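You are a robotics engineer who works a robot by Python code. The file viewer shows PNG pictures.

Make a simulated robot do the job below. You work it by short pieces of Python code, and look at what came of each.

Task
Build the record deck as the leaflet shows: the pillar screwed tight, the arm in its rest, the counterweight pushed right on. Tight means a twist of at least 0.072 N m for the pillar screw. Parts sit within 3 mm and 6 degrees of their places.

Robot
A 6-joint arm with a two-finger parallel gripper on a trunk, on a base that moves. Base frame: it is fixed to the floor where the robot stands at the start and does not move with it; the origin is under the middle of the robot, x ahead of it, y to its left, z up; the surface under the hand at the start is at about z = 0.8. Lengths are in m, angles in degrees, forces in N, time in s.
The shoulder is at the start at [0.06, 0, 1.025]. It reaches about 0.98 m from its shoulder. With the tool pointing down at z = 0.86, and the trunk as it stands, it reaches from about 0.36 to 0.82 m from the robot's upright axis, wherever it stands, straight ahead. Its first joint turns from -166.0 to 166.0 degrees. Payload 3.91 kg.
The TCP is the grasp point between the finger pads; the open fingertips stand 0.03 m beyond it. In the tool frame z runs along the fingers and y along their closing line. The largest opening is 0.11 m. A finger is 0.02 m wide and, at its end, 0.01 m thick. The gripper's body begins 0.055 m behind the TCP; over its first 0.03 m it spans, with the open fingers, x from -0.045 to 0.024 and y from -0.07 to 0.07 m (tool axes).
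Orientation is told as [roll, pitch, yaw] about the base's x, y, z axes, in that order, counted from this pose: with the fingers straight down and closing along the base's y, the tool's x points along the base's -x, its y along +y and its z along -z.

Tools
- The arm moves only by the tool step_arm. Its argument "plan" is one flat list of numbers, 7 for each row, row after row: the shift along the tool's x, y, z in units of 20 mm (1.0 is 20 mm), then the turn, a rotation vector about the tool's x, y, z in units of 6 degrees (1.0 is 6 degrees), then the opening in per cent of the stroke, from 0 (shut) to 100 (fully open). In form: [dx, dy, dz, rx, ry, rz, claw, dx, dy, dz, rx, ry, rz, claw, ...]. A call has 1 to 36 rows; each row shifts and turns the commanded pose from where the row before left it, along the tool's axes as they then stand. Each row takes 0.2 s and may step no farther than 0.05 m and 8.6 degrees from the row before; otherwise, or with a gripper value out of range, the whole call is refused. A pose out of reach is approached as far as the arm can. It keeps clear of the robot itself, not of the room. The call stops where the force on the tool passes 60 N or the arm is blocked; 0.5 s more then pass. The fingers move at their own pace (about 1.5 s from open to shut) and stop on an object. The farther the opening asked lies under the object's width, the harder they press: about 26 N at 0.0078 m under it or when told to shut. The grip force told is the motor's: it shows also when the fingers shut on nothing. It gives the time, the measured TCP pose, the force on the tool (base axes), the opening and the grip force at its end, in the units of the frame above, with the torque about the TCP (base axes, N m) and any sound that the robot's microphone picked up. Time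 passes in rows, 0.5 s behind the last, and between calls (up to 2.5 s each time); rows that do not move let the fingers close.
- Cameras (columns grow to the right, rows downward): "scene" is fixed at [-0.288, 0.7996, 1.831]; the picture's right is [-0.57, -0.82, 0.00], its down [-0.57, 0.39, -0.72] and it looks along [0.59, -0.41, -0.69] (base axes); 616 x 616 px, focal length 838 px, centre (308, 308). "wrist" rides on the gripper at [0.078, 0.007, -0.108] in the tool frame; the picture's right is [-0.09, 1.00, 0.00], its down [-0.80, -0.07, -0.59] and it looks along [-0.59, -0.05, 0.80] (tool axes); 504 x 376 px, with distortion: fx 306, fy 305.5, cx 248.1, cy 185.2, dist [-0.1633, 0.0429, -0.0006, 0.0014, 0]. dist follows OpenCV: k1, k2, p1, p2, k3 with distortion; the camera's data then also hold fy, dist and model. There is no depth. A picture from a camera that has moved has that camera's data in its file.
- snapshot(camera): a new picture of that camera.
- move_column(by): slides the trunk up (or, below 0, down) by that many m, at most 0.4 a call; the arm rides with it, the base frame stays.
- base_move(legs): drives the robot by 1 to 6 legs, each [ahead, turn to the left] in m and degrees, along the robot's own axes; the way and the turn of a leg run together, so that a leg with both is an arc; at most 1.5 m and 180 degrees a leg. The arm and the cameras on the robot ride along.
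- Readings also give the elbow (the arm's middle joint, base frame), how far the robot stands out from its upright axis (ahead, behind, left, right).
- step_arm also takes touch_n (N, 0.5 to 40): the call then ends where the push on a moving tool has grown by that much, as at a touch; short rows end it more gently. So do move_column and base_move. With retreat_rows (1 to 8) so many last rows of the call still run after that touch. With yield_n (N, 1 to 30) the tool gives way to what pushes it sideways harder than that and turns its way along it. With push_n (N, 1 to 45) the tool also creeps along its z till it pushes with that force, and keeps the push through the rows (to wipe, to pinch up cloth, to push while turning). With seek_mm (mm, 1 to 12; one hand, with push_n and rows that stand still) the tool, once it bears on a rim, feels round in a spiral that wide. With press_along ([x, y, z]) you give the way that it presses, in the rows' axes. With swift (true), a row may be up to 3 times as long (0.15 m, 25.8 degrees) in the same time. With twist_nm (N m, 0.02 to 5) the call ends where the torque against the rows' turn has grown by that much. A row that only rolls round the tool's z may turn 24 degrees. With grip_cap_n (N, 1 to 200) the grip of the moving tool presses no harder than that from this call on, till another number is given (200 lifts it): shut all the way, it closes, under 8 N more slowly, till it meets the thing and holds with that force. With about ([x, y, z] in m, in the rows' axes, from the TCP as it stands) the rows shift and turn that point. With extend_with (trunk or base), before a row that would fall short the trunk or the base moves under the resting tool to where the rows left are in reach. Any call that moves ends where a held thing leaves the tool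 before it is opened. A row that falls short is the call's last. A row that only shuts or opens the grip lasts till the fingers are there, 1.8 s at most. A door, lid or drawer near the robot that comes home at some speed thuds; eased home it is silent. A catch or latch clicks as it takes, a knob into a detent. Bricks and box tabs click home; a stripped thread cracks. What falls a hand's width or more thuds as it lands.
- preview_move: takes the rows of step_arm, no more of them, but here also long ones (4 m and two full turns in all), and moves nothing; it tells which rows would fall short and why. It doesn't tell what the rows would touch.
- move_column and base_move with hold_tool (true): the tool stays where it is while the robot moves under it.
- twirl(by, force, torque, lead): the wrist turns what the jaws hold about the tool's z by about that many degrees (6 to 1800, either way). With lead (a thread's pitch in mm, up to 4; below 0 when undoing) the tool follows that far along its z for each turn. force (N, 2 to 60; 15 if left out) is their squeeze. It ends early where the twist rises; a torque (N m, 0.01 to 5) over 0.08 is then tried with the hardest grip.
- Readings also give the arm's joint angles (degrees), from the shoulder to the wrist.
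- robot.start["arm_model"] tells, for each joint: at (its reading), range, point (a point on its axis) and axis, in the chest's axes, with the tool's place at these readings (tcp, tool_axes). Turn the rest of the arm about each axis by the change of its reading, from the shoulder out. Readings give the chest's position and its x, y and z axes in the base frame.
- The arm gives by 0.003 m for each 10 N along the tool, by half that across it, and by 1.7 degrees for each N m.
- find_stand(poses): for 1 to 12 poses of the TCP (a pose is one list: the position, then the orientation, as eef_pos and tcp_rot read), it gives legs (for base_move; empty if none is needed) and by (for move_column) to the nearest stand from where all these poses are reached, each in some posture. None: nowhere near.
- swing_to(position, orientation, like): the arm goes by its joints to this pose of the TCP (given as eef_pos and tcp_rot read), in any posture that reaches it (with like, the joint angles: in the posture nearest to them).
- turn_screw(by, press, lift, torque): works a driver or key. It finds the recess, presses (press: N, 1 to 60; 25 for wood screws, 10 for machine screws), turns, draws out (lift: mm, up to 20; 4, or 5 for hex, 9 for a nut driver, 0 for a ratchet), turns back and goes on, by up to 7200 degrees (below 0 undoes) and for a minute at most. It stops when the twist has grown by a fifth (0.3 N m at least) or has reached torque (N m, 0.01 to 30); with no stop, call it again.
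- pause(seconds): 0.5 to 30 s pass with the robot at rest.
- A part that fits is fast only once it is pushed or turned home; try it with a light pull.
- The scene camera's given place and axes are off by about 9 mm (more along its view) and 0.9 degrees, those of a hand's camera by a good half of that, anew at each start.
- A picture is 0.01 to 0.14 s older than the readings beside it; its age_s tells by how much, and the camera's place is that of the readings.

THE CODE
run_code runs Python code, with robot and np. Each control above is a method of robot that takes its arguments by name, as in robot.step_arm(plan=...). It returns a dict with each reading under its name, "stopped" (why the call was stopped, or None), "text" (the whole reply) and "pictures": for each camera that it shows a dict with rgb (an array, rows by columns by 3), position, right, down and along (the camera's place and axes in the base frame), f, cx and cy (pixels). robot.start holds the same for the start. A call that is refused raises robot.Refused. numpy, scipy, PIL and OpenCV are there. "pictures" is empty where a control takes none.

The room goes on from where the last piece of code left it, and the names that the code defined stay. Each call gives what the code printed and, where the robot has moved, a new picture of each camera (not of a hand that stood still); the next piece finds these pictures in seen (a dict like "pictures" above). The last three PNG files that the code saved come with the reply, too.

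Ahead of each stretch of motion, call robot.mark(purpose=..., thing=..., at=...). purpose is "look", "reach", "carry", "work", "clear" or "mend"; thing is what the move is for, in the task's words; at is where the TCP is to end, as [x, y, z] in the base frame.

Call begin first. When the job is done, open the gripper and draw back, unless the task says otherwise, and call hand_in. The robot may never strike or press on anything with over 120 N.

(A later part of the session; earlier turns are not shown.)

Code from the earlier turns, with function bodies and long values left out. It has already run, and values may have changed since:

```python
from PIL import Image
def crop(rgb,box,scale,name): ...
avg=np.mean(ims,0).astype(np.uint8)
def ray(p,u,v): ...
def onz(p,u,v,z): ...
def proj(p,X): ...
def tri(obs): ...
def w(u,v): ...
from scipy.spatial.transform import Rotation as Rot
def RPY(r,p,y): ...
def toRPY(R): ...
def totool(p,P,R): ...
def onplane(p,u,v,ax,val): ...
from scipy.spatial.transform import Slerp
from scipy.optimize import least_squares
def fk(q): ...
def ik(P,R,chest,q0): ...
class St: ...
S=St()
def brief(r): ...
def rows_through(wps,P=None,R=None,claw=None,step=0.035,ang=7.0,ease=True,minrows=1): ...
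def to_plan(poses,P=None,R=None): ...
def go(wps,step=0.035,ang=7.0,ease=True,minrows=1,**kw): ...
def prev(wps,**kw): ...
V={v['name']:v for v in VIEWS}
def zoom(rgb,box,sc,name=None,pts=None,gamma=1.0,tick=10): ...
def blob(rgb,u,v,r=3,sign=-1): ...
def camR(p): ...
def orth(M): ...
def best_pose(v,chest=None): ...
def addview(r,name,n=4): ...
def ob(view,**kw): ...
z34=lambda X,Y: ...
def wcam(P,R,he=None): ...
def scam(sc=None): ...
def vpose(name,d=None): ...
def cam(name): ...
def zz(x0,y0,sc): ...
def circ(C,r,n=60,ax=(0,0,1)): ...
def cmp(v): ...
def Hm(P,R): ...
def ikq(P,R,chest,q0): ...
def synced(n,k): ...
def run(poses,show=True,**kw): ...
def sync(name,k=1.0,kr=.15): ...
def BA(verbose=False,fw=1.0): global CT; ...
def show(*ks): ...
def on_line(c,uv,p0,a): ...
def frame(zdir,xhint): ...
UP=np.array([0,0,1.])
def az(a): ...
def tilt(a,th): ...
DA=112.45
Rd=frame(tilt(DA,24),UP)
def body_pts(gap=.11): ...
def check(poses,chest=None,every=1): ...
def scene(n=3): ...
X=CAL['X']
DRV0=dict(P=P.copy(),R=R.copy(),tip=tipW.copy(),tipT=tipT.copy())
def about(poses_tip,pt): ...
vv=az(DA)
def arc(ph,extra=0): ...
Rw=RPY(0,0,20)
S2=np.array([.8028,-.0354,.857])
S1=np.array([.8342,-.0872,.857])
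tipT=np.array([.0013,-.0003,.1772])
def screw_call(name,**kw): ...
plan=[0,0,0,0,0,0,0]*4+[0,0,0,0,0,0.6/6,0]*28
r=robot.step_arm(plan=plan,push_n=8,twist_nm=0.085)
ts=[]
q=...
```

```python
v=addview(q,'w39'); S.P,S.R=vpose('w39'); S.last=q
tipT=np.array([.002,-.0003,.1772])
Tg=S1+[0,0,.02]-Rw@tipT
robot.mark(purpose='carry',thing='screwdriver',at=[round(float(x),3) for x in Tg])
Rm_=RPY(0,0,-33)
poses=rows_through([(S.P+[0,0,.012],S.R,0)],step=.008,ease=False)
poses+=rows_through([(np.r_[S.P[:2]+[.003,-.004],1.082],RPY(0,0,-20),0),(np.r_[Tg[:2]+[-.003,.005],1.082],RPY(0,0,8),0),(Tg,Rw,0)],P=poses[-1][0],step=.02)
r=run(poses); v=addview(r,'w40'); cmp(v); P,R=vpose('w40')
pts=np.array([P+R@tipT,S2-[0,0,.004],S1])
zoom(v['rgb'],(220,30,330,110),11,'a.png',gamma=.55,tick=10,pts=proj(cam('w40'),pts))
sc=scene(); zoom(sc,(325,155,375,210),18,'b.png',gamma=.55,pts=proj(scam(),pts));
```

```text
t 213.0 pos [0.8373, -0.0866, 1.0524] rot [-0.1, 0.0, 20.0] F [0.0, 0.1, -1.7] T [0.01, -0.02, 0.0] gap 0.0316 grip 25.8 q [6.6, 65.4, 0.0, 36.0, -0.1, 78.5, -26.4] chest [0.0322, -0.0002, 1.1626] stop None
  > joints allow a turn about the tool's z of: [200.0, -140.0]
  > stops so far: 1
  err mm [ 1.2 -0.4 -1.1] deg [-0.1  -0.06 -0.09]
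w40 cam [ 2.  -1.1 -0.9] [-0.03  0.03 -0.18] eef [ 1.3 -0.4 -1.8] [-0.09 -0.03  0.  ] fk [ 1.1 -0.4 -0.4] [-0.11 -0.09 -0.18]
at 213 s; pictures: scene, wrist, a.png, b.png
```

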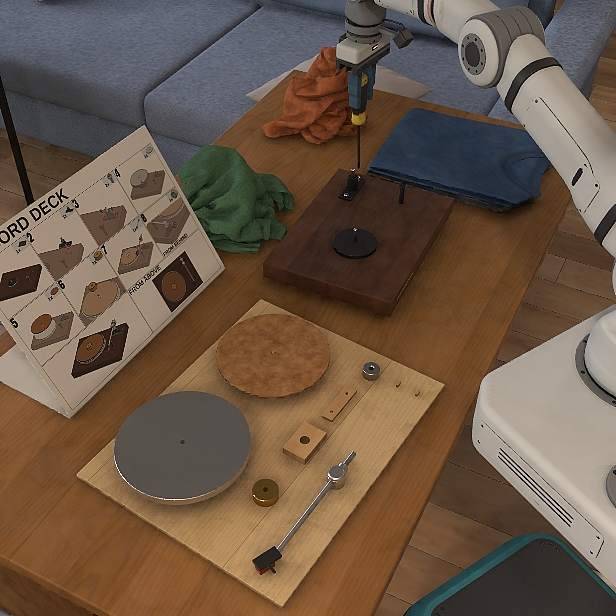

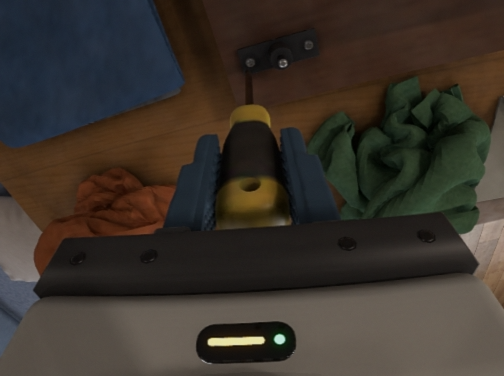

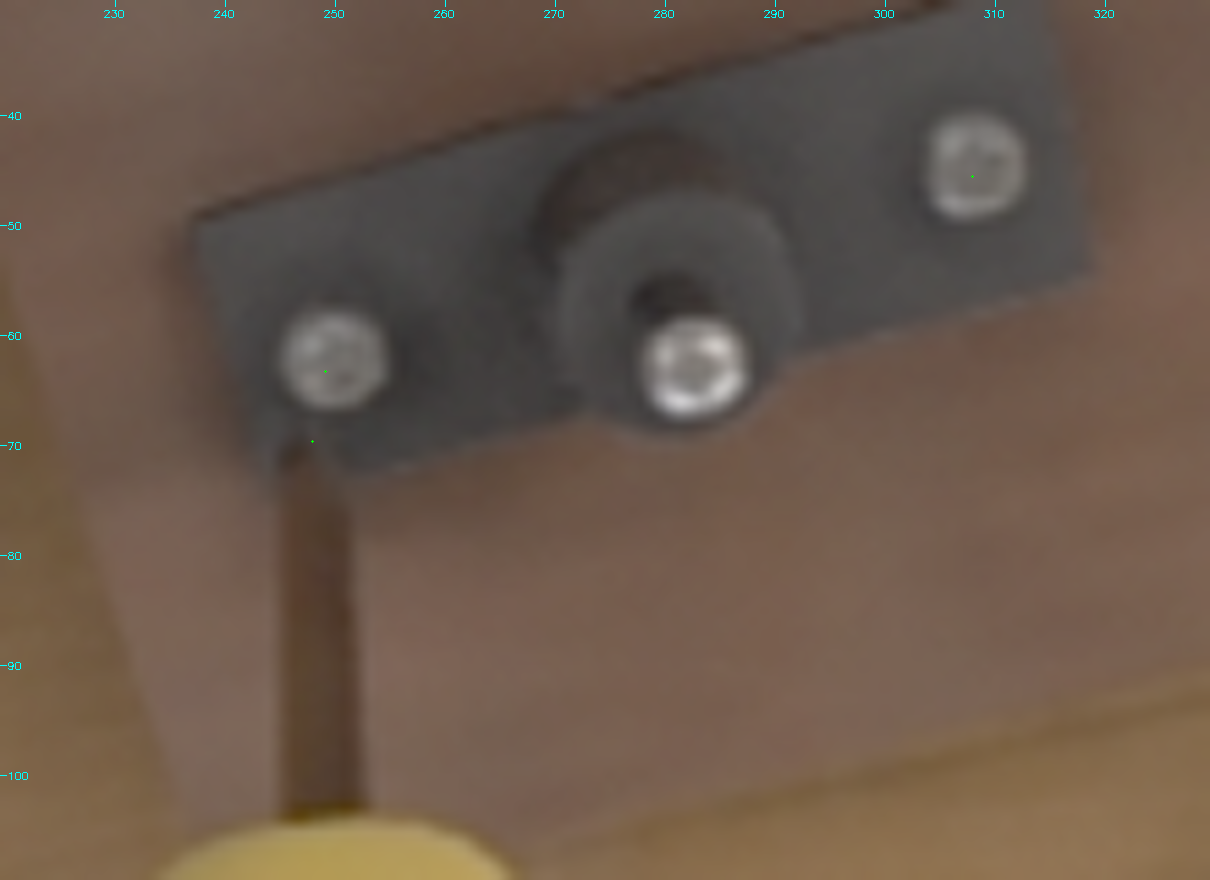

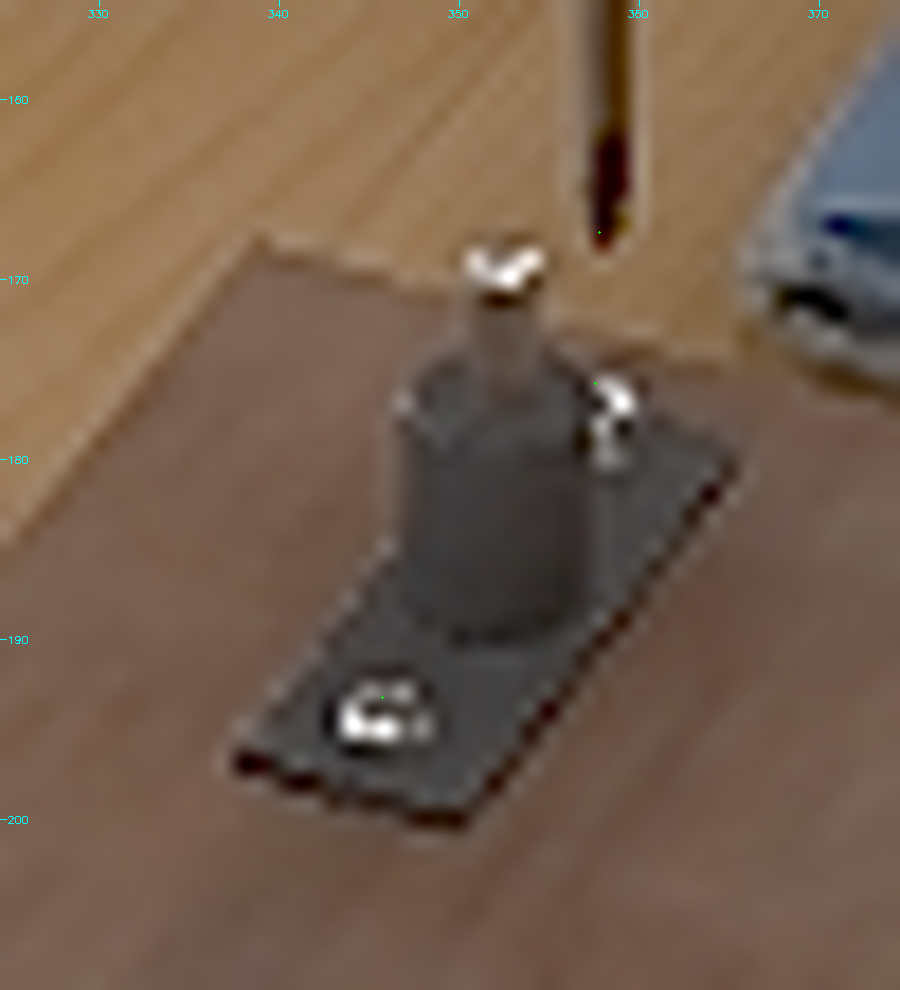

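```python
tipT=np.array([.0024,-.0003,.1772])
P,R=vpose('w40'); tip=P+R@tipT; hd=onz(cam('w40'),249.7,62.4,.8562); print(tip,hd)
d=hd+[0,0,.006]-tip; print(d)
robot.mark(purpose='work',thing='pillar screw',at=[0.836,-0.086,1.028])
r=go([(S.P+d,Rw,0)],step=.006)
v=addview(r,'w41'); P,R=vpose('w41'); off=(P+R@tipT-hd); print('tip-head',off.round(4))
zoom(v['rgb'],(220,30,330,110),11,'a.png',gamma=.55,tick=10,pts=proj(cam('w41'),np.array([P+R@tipT,hd])))
if np.hypot(*off[:2])<.0016:
    r=screw_call('w42',by=3600,press=10,lift=4,torque=0.11)
```

```text
[ 0.83543081 -0.08822172  0.8759653 ] [ 0.83342741 -0.0867867   0.8562    ]
[-0.0020034   0.00143501 -0.0137653 ]
t 214.2 pos [0.8348, -0.0851, 1.0394] rot [-0.2, 0.0, 19.7] F [0.5, -0.1, -0.4] T [-0.03, 0.0, 0.0] gap 0.0316 grip 25.4 q [6.5, 65.1, 0.0, 38.7, -0.1, 76.1, -26.2] chest [0.0318, -0.0001, 1.1626] stop None
  > joints allow a turn about the tool's z of: [190.0, -140.0]
  > stops so far: 1
  err mm [ 0.6 -0.2 -0.6] deg [-0.15 -0.08 -0.29]
tip-head [-0.0004  0.0005  0.0068]
t 277.5 pos [0.8321, -0.0866, 1.0328] rot [0.1, -0.5, -136.5] F [0.1, 0.1, -1.6] T [0.0, 0.01, 0.02] gap 0.0316 grip 25.4 q [6.6, 65.1, 0.0, 39.8, -0.4, 75.4, 130.0] chest [0.0321, -0.0001, 1.1625] stop None
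  > stops so far: 1
  > turned: 666.0
tip [ 0.8323 -0.0859  0.8561]
at 278 s; pictures: scene, wrist, a.png, b.png, c.png
```

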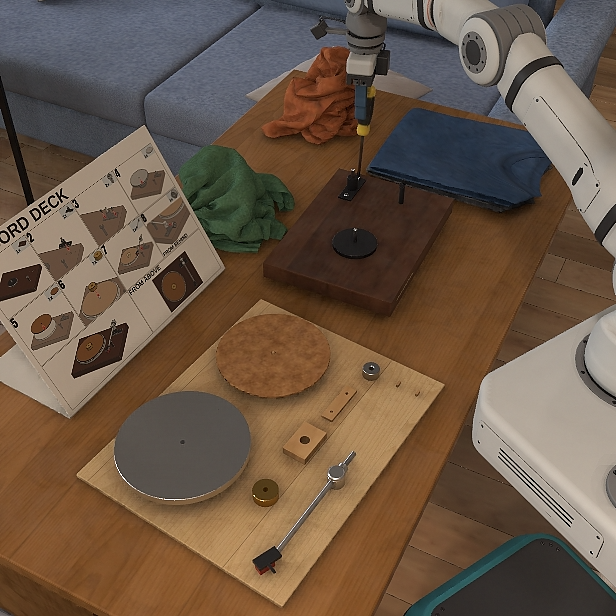

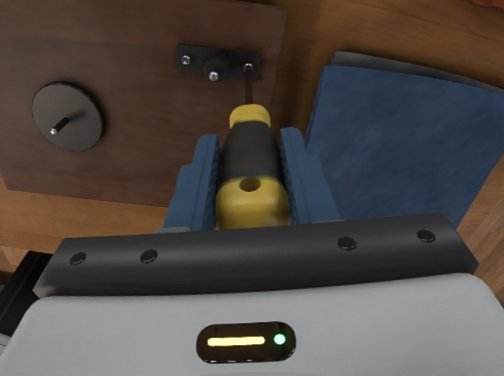

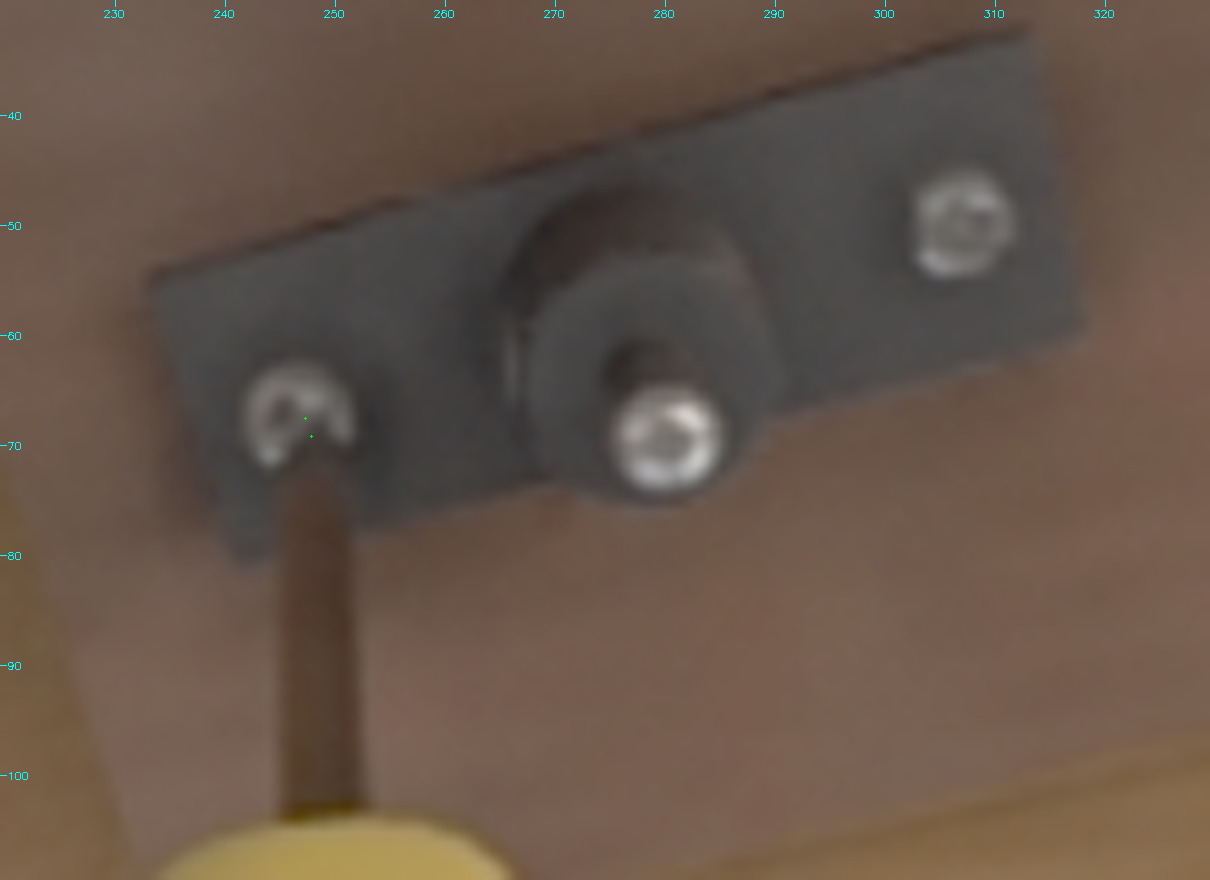

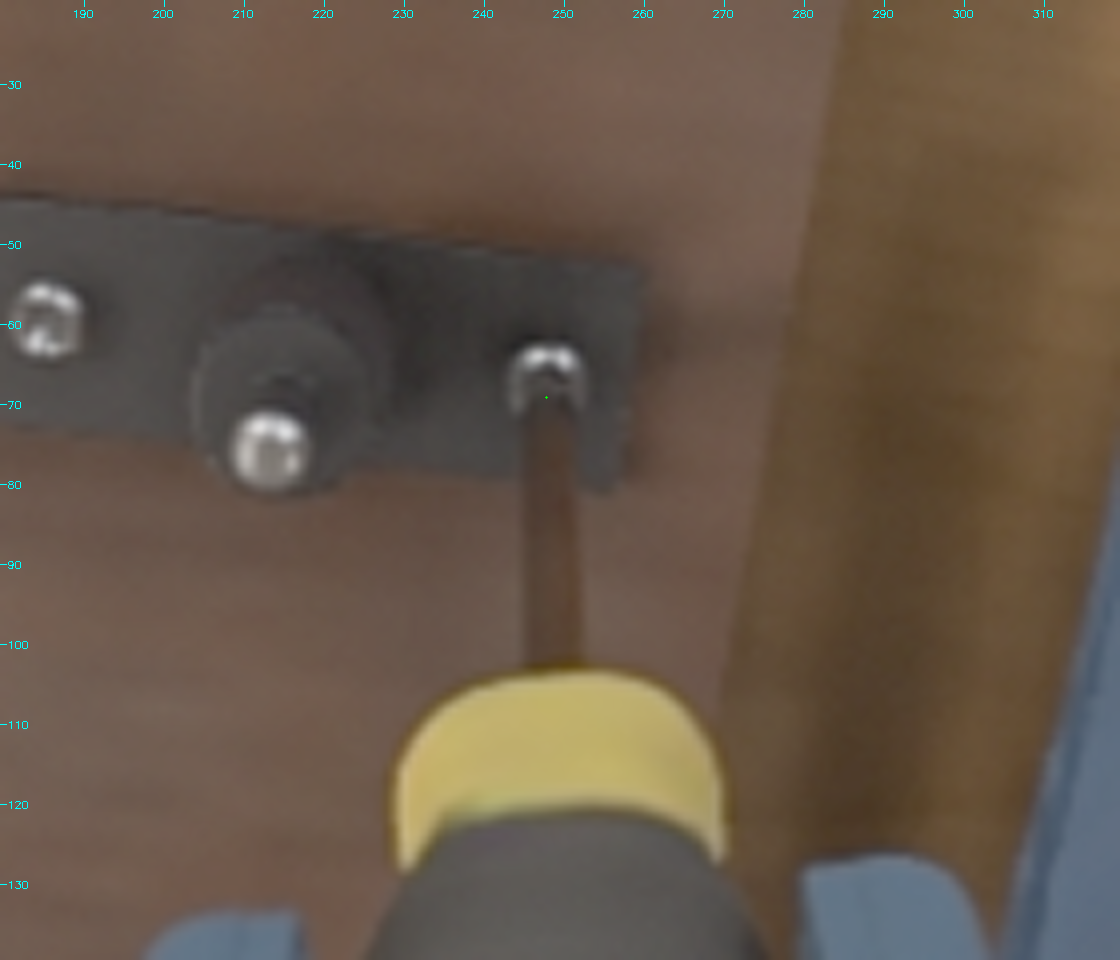

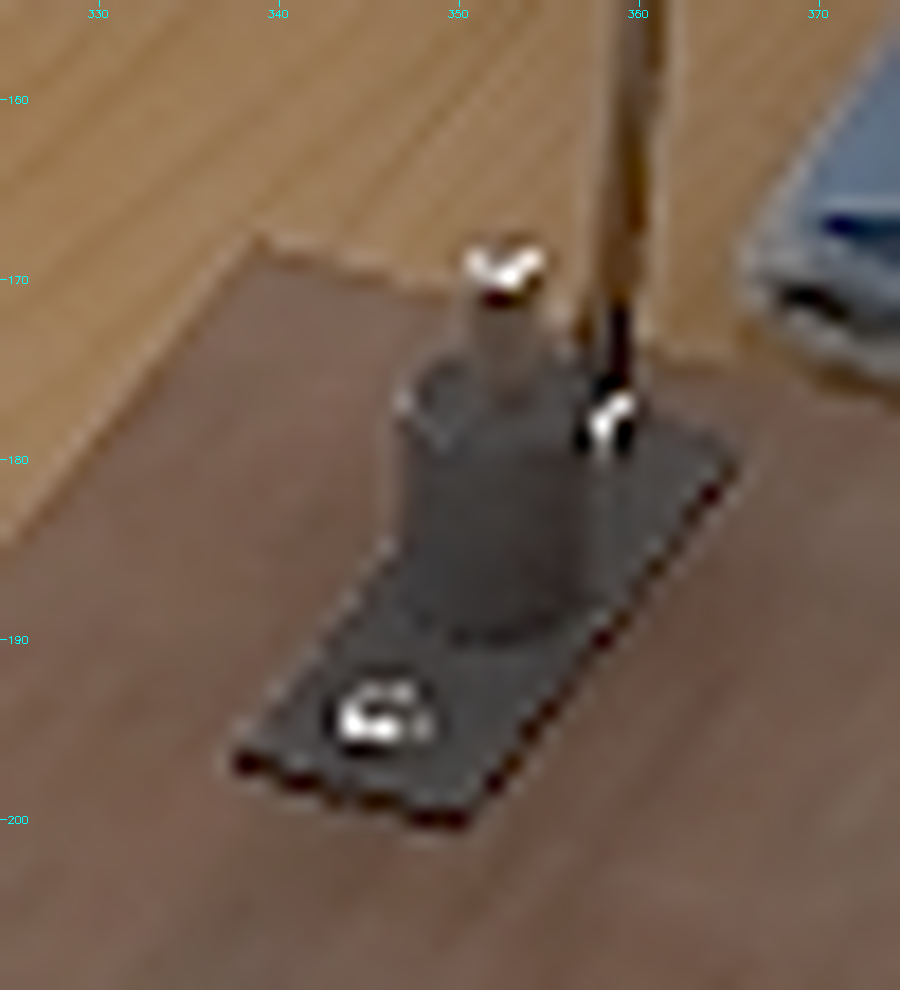

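```python
r=screw_call('w43',by=3600,press=10,lift=4,torque=0.11)
if not r['stopped'] and r.get('turned',0)>600:
    r=screw_call('w44',by=3600,press=10,lift=4,torque=0.11)
```

```text
t 326.5 pos [0.8326, -0.0886, 1.0329] rot [-0.1, -0.6, -116.5] F [0.5, 0.1, -0.6] T [0.01, -0.01, 0.01] gap 0.0316 grip 25.6 q [6.6, 65.4, 0.0, 39.3, -0.5, 75.6, 109.9] chest [0.0317, -0.0002, 1.1626] stop None
  > stops so far: 1
  > turned: 912.0
tip [ 0.8318 -0.0875  0.8558]
t 342.7 pos [0.8334, -0.087, 1.0275] rot [-0.2, -1.1, 50.9] F [-1.0, 0.4, 0.4] T [0.05, 0.08, -0.05] gap 0.0316 grip 25.3 q [7.0, 64.7, 0.0, 41.5, 1.0, 73.2, -58.2] chest [0.0311, 0.0015, 1.1623] stop the twist has grown
  > stops so far: 1
  > turned: 187.0
  > stopped: the twist has grown
tip [ 0.8339 -0.0856  0.8505]
at 343 s; pictures: scene, wrist, b.png, c.png
```

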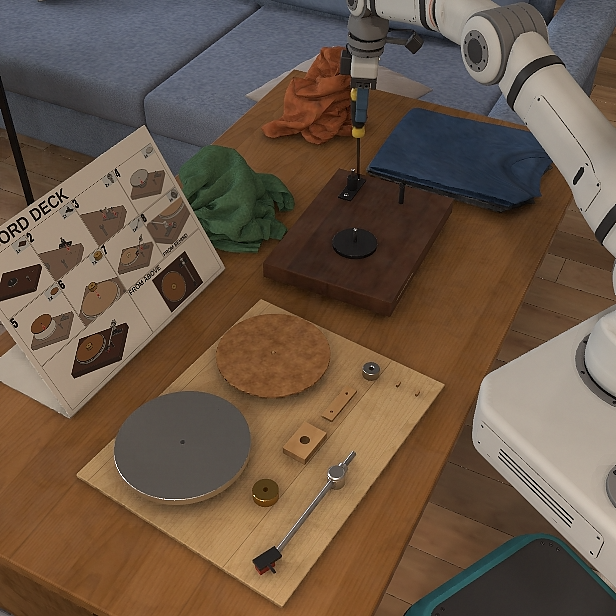

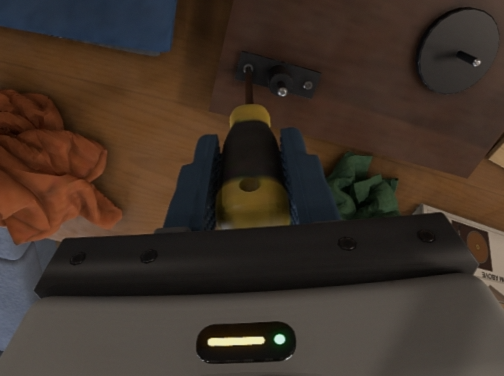

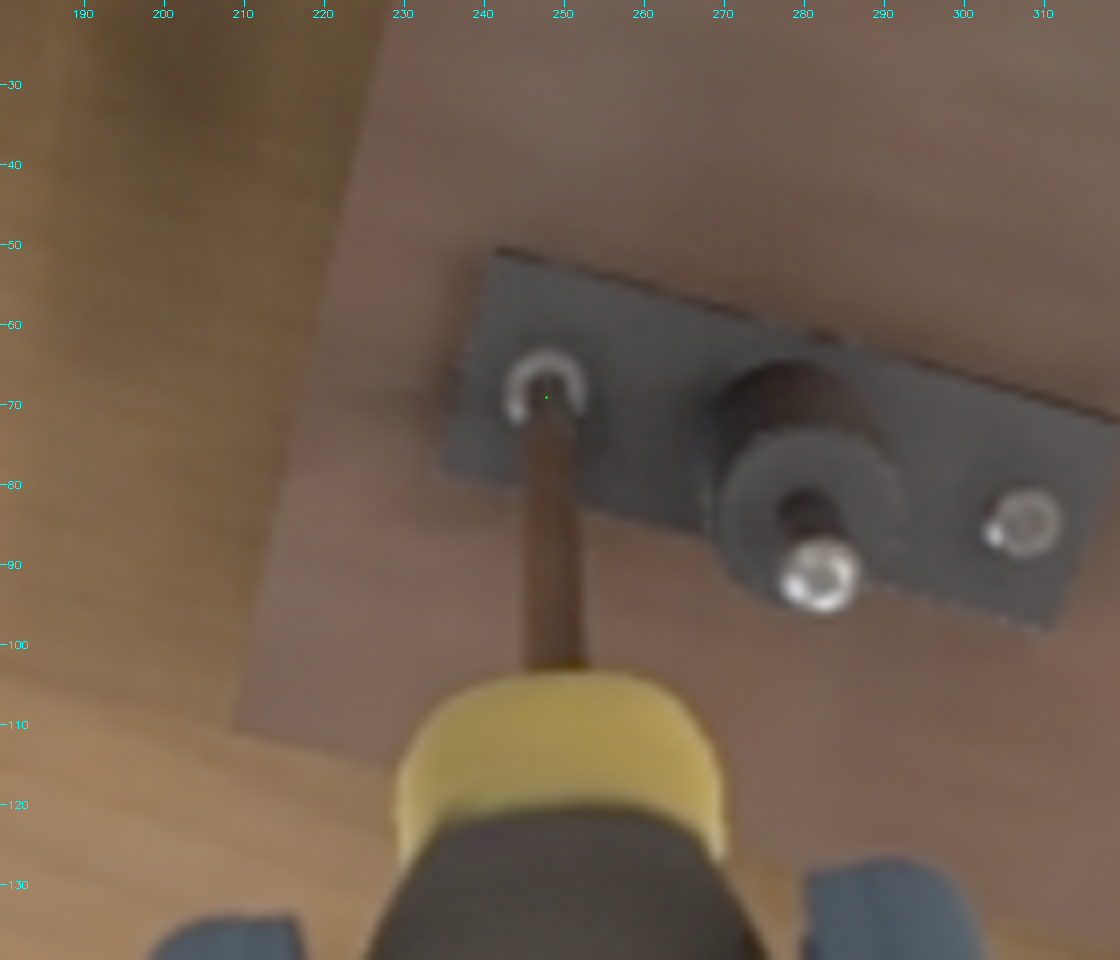

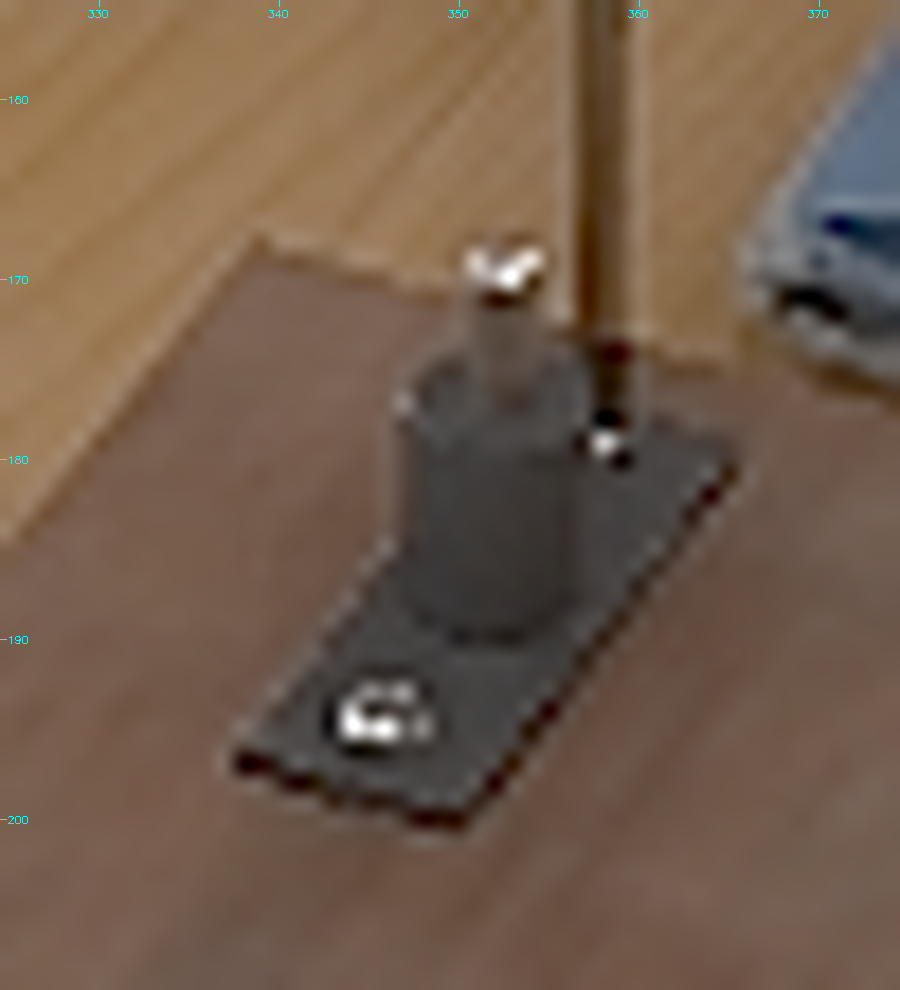

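```python
plan=[0,0,0,0,0,0,0]*4+[0,0,0,0,0,0.6/6,0]*28
r=robot.step_arm(plan=plan,push_n=8,twist_nm=0.085); brief(r); S.last=r
v=addview(r,'w45'); S.P,S.R=vpose('w45')
sc=scene(); zoom(sc,(370,360,440,420),14,'a.png',gamma=.65)
zoom(V['w30']['rgb'],(180,0,504,240),3,'b.png',gamma=.7,tick=20);
```

```text
t 348.6 pos [0.8329, -0.0891, 1.027] rot [0.1, -1.4, 40.5] F [0.1, -0.4, 0.4] T [-0.01, -0.07, 0.02] gap 0.0316 grip 25.8 q [7.1, 64.6, 0.0, 41.8, 1.1, 72.7, -47.9] chest [0.031, 0.0015, 1.1624] stop stopped in row 23: the torque grew by the amount asked; the commanded pose is now the measured one
  > joints allow a turn about the tool's z of: [220.0, -120.0]
  > stops so far: 1
  > stopped in row 23: the torque grew by the amount asked; the commanded pose is now the measured one
at 349 s; pictures: scene, wrist, a.png, b.png
```

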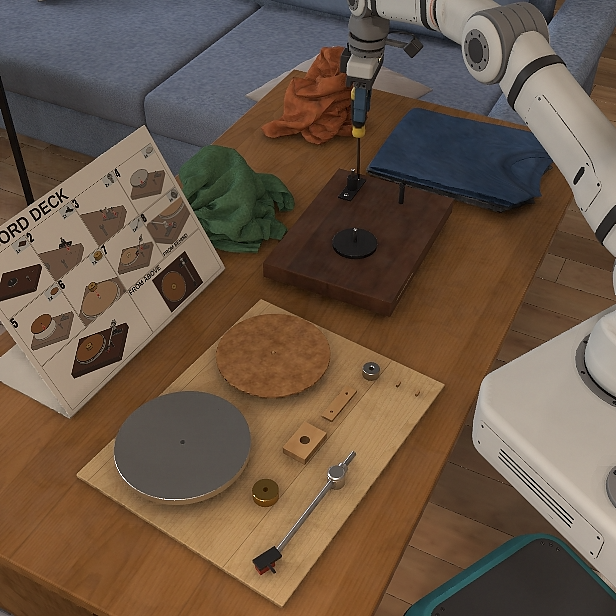

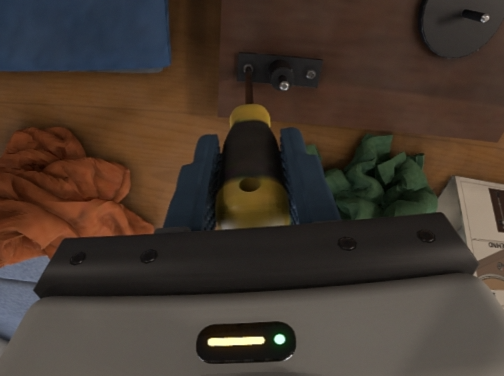

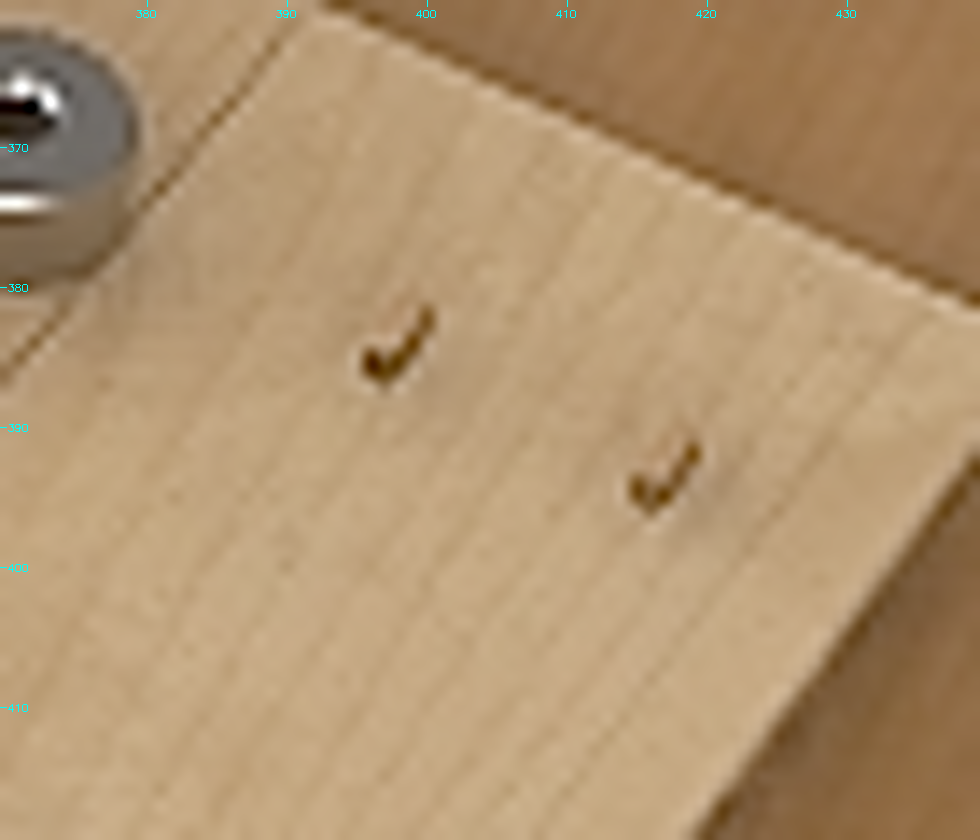

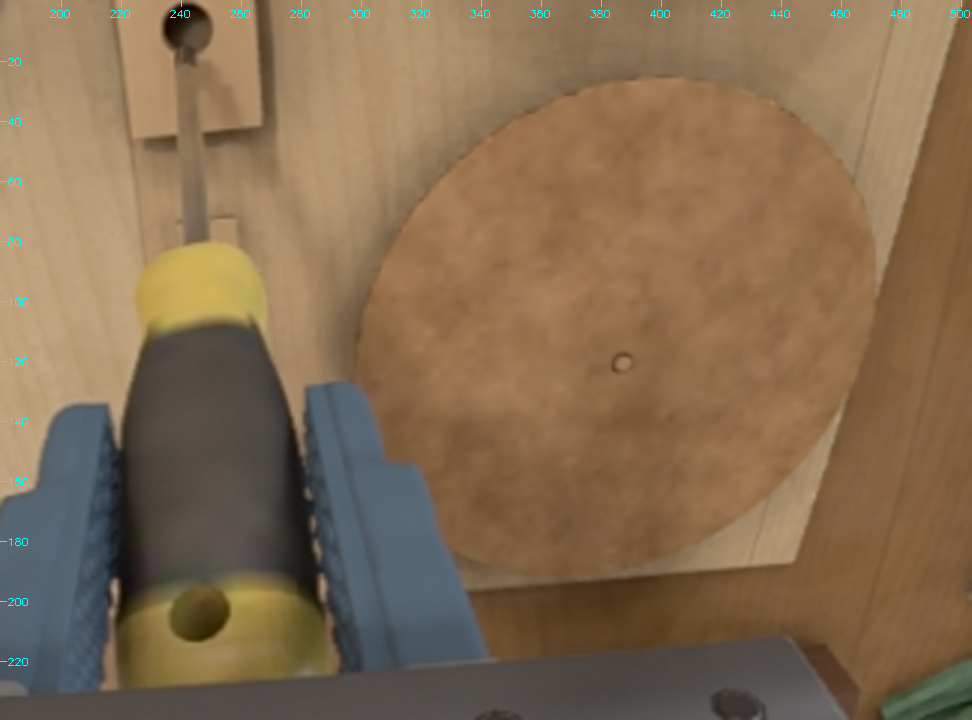

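```python
tipB=X['dj']+0.083*az(DA); tipB[2]=0.83
dzc=S.last['chest position'][2]-1.0245
tip0=S.P+S.R@tipT; R0_=S.R.copy(); sl=Slerp([0,1],Rot.from_matrix([R0_,Rd]))
p1=rows_through([(tip0+[0,0,.014],R0_,0)],P=tip0,step=.008,ease=False)
p2=rows_through([(tip0+[-.012,0,.06],sl(.04).as_matrix(),0),([.66,.06,.965],sl(.36).as_matrix(),0),(tipB+[0,0,dzc],Rd,0)],P=p1[-1][0],step=.04,ang=7)
poses=about(p1+p2,tipT); check(poses,every=3)
print(robot.preview_move(plan=to_plan(poses))['text'])
robot.mark(purpose='carry',thing='screwdriver',at=[0.365,0.143,0.832])
r=run(poses)
z0=r['chest position'][2]
r=robot.move_column(by=-round(dzc,3)); brief(r); S.last=r
S.P=S.P+[0,0,r['chest position'][2]-z0]
v=addview(r,'w46'); cmp(v); P,R=vpose('w46'); print('tip',P+R@tipT)
sc=scene(); zoom(sc,(320,300,480,490),5,'b.png',gamma=.65,pts=proj(scam(),np.array([P+R@tipT])));
zoom(v['rgb'],(0,0,504,250),2.5,'a.png',gamma=.7,tick=20);
```

```text
0 [ 0.833 -0.088  1.034] [  7.2  64.5  40.8   1.1  73.8 -48. ] 0.0 low [ 0.832 -0.101  1.004]
3 [ 0.825 -0.084  1.09 ] [  7.1  65.4  30.6   1.7  87.4 -42.3] 0.0 low [ 0.838 -0.085  1.059]
6 [ 0.774 -0.023  1.112] [  4.   60.   39.2   6.6  95.9 -23.2] 0.0 low [ 0.779 -0.025  1.079]
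9 [0.712 0.026 1.119] [ 2.6 52.5 55.3 14.9 97.2 -6.2] 0.0 low [0.709 0.026 1.086]
12 [0.63  0.06  1.098] [ 2.9 44.6 78.1 24.8 91.1  5.7] 0.0 low [0.62  0.063 1.067]
15 [0.534 0.093 1.074] [  3.7  37.8 101.6  36.3  83.   12.6] 0.0 low [0.519 0.102 1.045]
18 [0.424 0.13  1.049] [  4.3  33.  125.8  50.7  74.3  12.7] 0.0 low [0.406 0.144 1.025]
20 [0.363 0.15  1.038] [  4.   32.4 138.1  60.2  70.5   9. ] 0.0 low [0.354 0.172 1.016]
every row is in reach
t 353.2 pos [0.3636, 0.1481, 1.0374] rot [0.2, 66.0, -67.4] F [-0.3, 0.0, -0.2] T [-0.05, -0.02, -0.01] gap 0.0316 grip 25.4 q [4.1, 32.5, 0.0, 138.1, 60.2, 70.5, 8.8] chest [0.0311, 0.0016, 1.1625] stop None
  > joints allow a turn about the tool's z of: [160.0, -180.0]
  > stops so far: 1
  err mm [ 0.1 -1.3 -0.3] deg [ 0.06 -0.08 -0.02]
t 355.4 pos [0.3646, 0.1488, 0.9012] rot [0.1, 66.0, -67.5] F [-0.1, -0.9, -1.8] T [-0.04, -0.01, -0.01] gap 0.0316 grip 25.2 q [4.1, 32.6, 0.0, 138.1, 60.3, 70.4, 8.8] chest [0.0332, -0.0002, 1.0261] stop None
  > stops so far: 1
w46 cam [-0.6 -3.  -1.2] [ 0.01  0.01 -0.09] eef [ 1.2 -1.6 -0.2] [ 0.02 -0.04 -0.04] fk [ 2.2 -2.  -0.9] [ 0.03 -0.02 -0.12]
tip [0.30214341 0.298768   0.83076168]
at 355 s; pictures: scene, wrist, b.png, a.png
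```

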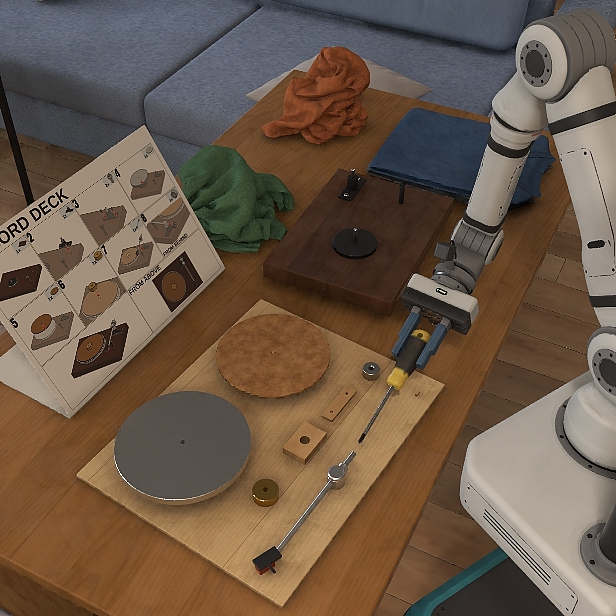

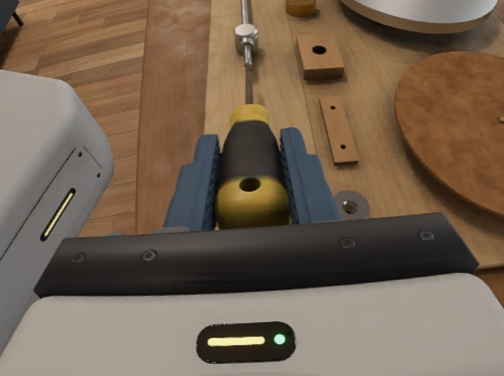

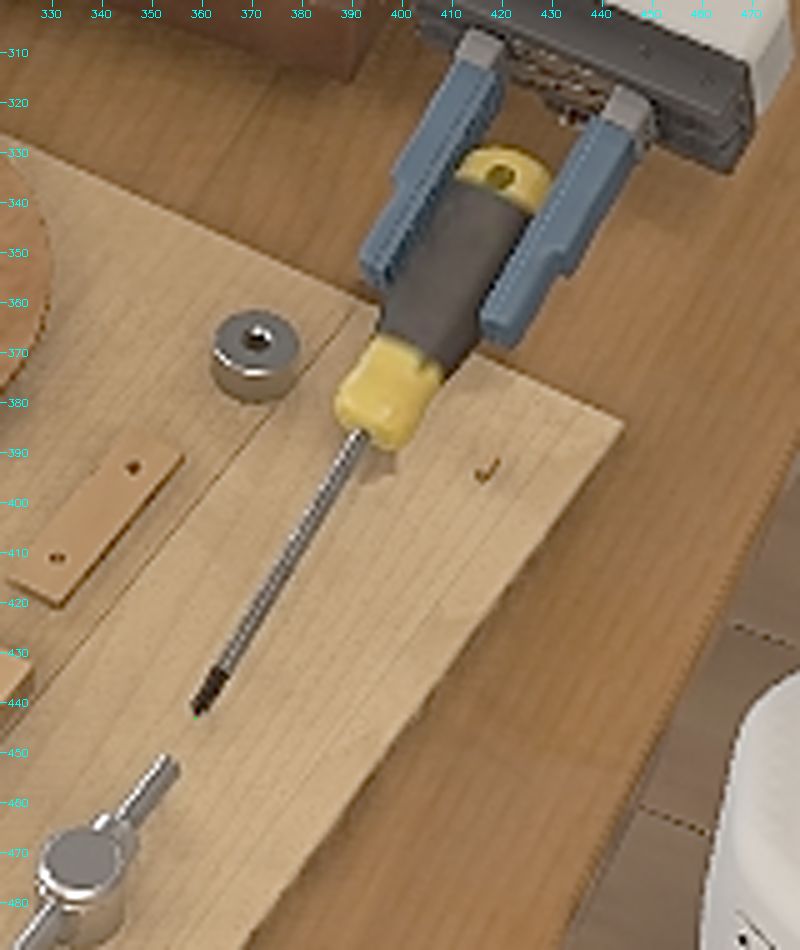

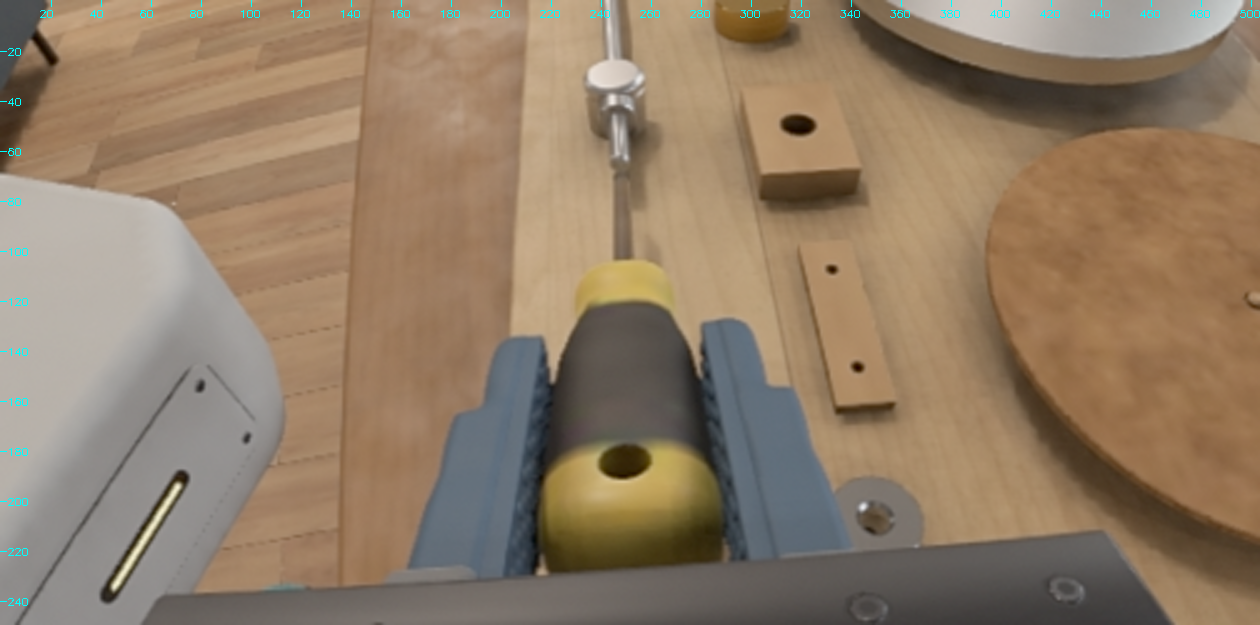

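```python
sync('w46',1.0,.5)
tipE=X['dj']+0.089*az(DA); tipE[2]=0.8092
piv=np.array([-.003,0,.013]); L=np.linalg.norm(tipT-piv)
def arc2(ph): return tipE-L*(np.cos(np.radians(ph))*vv-np.sin(np.radians(ph))*UP)-Rd@piv
phs=(22.2,18,14,10,7,5.6)
print([arc2(p).round(4) for p in phs], DRV0['P'])
Pe=arc2(5.6); Pe[2]=0.8328
r=go([(arc2(p),Rd,0) for p in phs[:-1]]+[(Pe,Rd,0)],step=.008,grip_cap_n=12,touch_n=6)
v=addview(r,'w47'); 
sc=scene(); zoom(sc,(320,320,480,490),6,'b.png',gamma=.65);
```

```text
[array([0.3608, 0.156 , 0.8793]), array([0.3624, 0.1521, 0.868 ]), array([0.3636, 0.1492, 0.857 ]), array([0.3645, 0.147 , 0.8458]), array([0.365 , 0.1458, 0.8373]), array([0.3651, 0.1454, 0.8333])] [0.36069823 0.15790016 0.8334416 ]
t 359.1 pos [0.3649, 0.1453, 0.8349] rot [-0.4, 65.8, -68.0] F [0.6, -0.2, -0.3] T [-0.02, -0.01, -0.01] gap 0.0316 grip 13.6 q [4.5, 43.9, 0.0, 135.5, 62.8, 66.0, 0.8] chest [0.0331, -0.0003, 1.026] stop stopped in row 10: the force on the tool changed by as much as was asked; the commanded pose now lies on the row's line, as far along as the tool got
  > joints allow a turn about the tool's z of: [170.0, -170.0]
  > stops so far: 1
  > stopped in row 10: the force on the tool changed by as much as was asked; the commanded pose now lies on the row's line, as far along as the tool got
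  err mm [ 0.8 -0.2  1.8] deg [-0.29  0.08 -0.08]
at 359 s; pictures: scene, wrist, b.png
```

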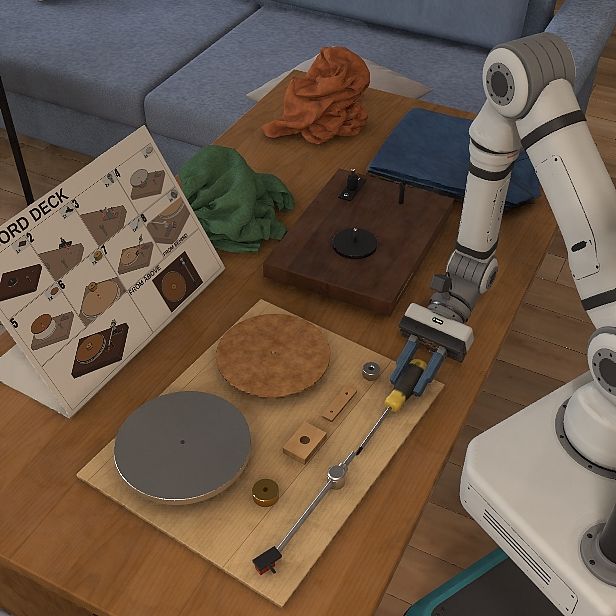

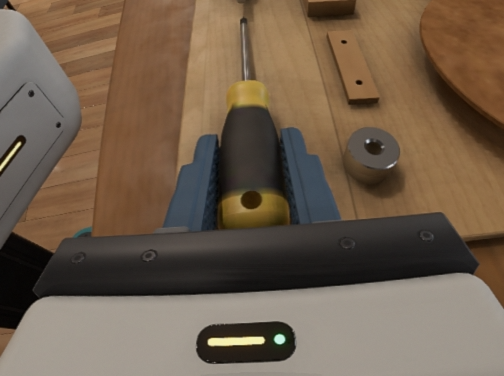

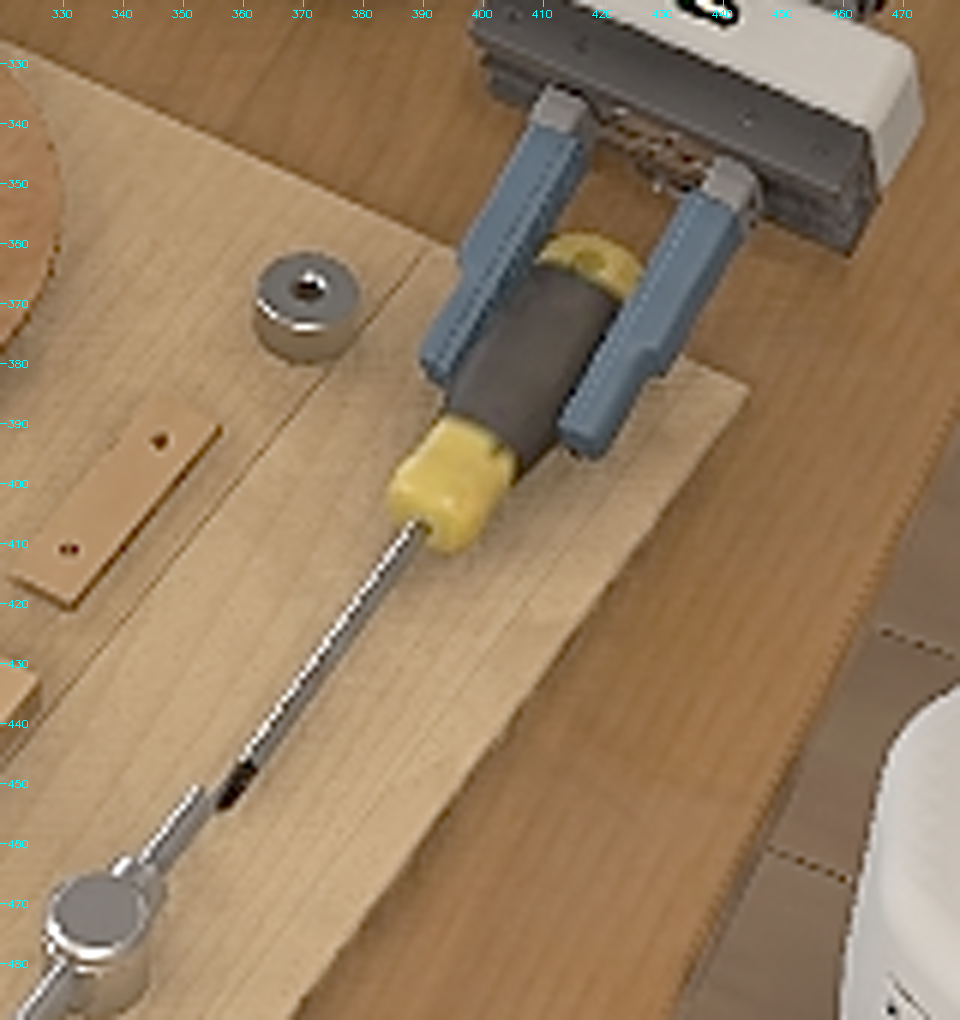

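```python
from scipy.ndimage import map_coordinates
def edge_fit(views,C,r,search=3,n=90,mask=None,thr=4,fixz=None,verbose=True,ax=(0,0,1)):
    """fit horizontal circle to colour edges in several views. views: list of (cam,rgb,sel) sel(pts3,uv)->bool"""
    x=np.r_[C,r].astype(float)
    for it in range(3):
        obs=[]
        for c,rgb,sel in views:
            pts=circ(x[:3],x[3],n,ax); uv=proj(c,pts); uv2=proj(c,circ(x[:3],x[3]+.001,n,ax)); tg=np.roll(uv,-1,0)-np.roll(uv,1,0)
            nr=np.stack([tg[:,1],-tg[:,0]],1); nr/=np.linalg.norm(nr,axis=1)[:,None]
            ok=sel(pts,uv)&(uv[:,0]>4)&(uv[:,0]<rgb.shape[1]-5)&(uv[:,1]>4)&(uv[:,1]<rgb.shape[0]-5)&((pts-c['position'])@c['along']>0.02)
            ts=np.arange(-search,search+.01,.25)
            for i in np.where(ok)[0]:
                q=uv[i]+ts[:,None]*nr[i]
                pr=np.stack([map_coordinates(rgb[...,k].astype(float),[q[:,1],q[:,0]],order=1) for k in range(3)],1)
                g=np.linalg.norm(np.gradient(pr,axis=0),axis=1)*4; g=np.convolve(g,np.ones(3)/3,'same'); j=g.argmax()
                if g[j]>thr and 1<j<len(ts)-2:
                    w_=np.clip(g-.6*g[j],0,None)*(np.abs(ts-ts[j])<1.3); obs.append((c,i,uv[i]+(w_@ts/w_.sum())*nr[i],nr[i]))
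        def f(y):
            pts=circ(y[:3],y[3],n,ax); e=[(proj(c,pts[i])[0]-q)@nn for c,i,q,nn in obs]
            return np.r_[e,0 if fixz is None else (y[2]-fixz)*1e4]
        rs=least_squares(f,x,loss='soft_l1',f_scale=.4,x_scale=.001); x=rs.x; search=max(2,search-1)
    if verbose: print('circle',x.round(4),'n',len(obs),'rms',np.sqrt(np.median(rs.fun**2)).round(2))
    return x
def free(uv): return (uv[:,1]<120)|((uv[:,1]<205)&((uv[:,0]>440)|(uv[:,0]<70)))
al=lambda p,uv:np.ones(len(p),bool)
fr=lambda p,uv:free(uv)
MAT=edge_fit([(scam(),avg,al)]+[(cam(n),V[n]['rgb'],fr) for n in('start','base','w28','w46','w31','w32','w33')],X['mat'],.095)
def far(c): return lambda p,uv:((p-X['plat'])[:,:2]@(X['plat']-c['position'])[:2]>0)
PL=edge_fit([(scam(),avg,al)]+[(cam(n),V[n]['rgb'],lambda p,uv:free(uv)|((uv[:,1]<205)&(uv[:,0]>385))) for n in('w46','w32','w33','w3','w4')],X['plat'],.1)
c=cam('w46')
pts=np.vstack([circ(PL[:3]-[0,0,t],PL[3],120) for t in(0,.012,.016)])
zoom(V['w46']['rgb'],(330,0,504,60),7,'a.png',pts=proj(c,pts),gamma=.7)
a=zoom(V['w28']['rgb'],(480,25,504,50),16,gamma=.7); b=zoom(V['w31']['rgb'],(380,137,404,162),16,gamma=.7); c_=zoom(V['w2']['rgb'],(176,202,200,227),16,gamma=.7)
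Image.fromarray(np.hstack([a,b,c_])).save('b.png')
zoom(V['w28']['rgb'],(380,0,504,130),7,'c.png',gamma=.6,pts=proj(cam('w28'),np.vstack([circ(MAT[:3]-[0,0,t],MAT[3],120) for t in(0,.003)])));
```

```text
circle [0.531  0.3063 0.8295 0.094 ] n 364 rms 0.29
circle [0.4427 0.5167 0.8388 0.0993] n 193 rms 0.39
at 359 s; pictures: a.png, b.png, c.png
```

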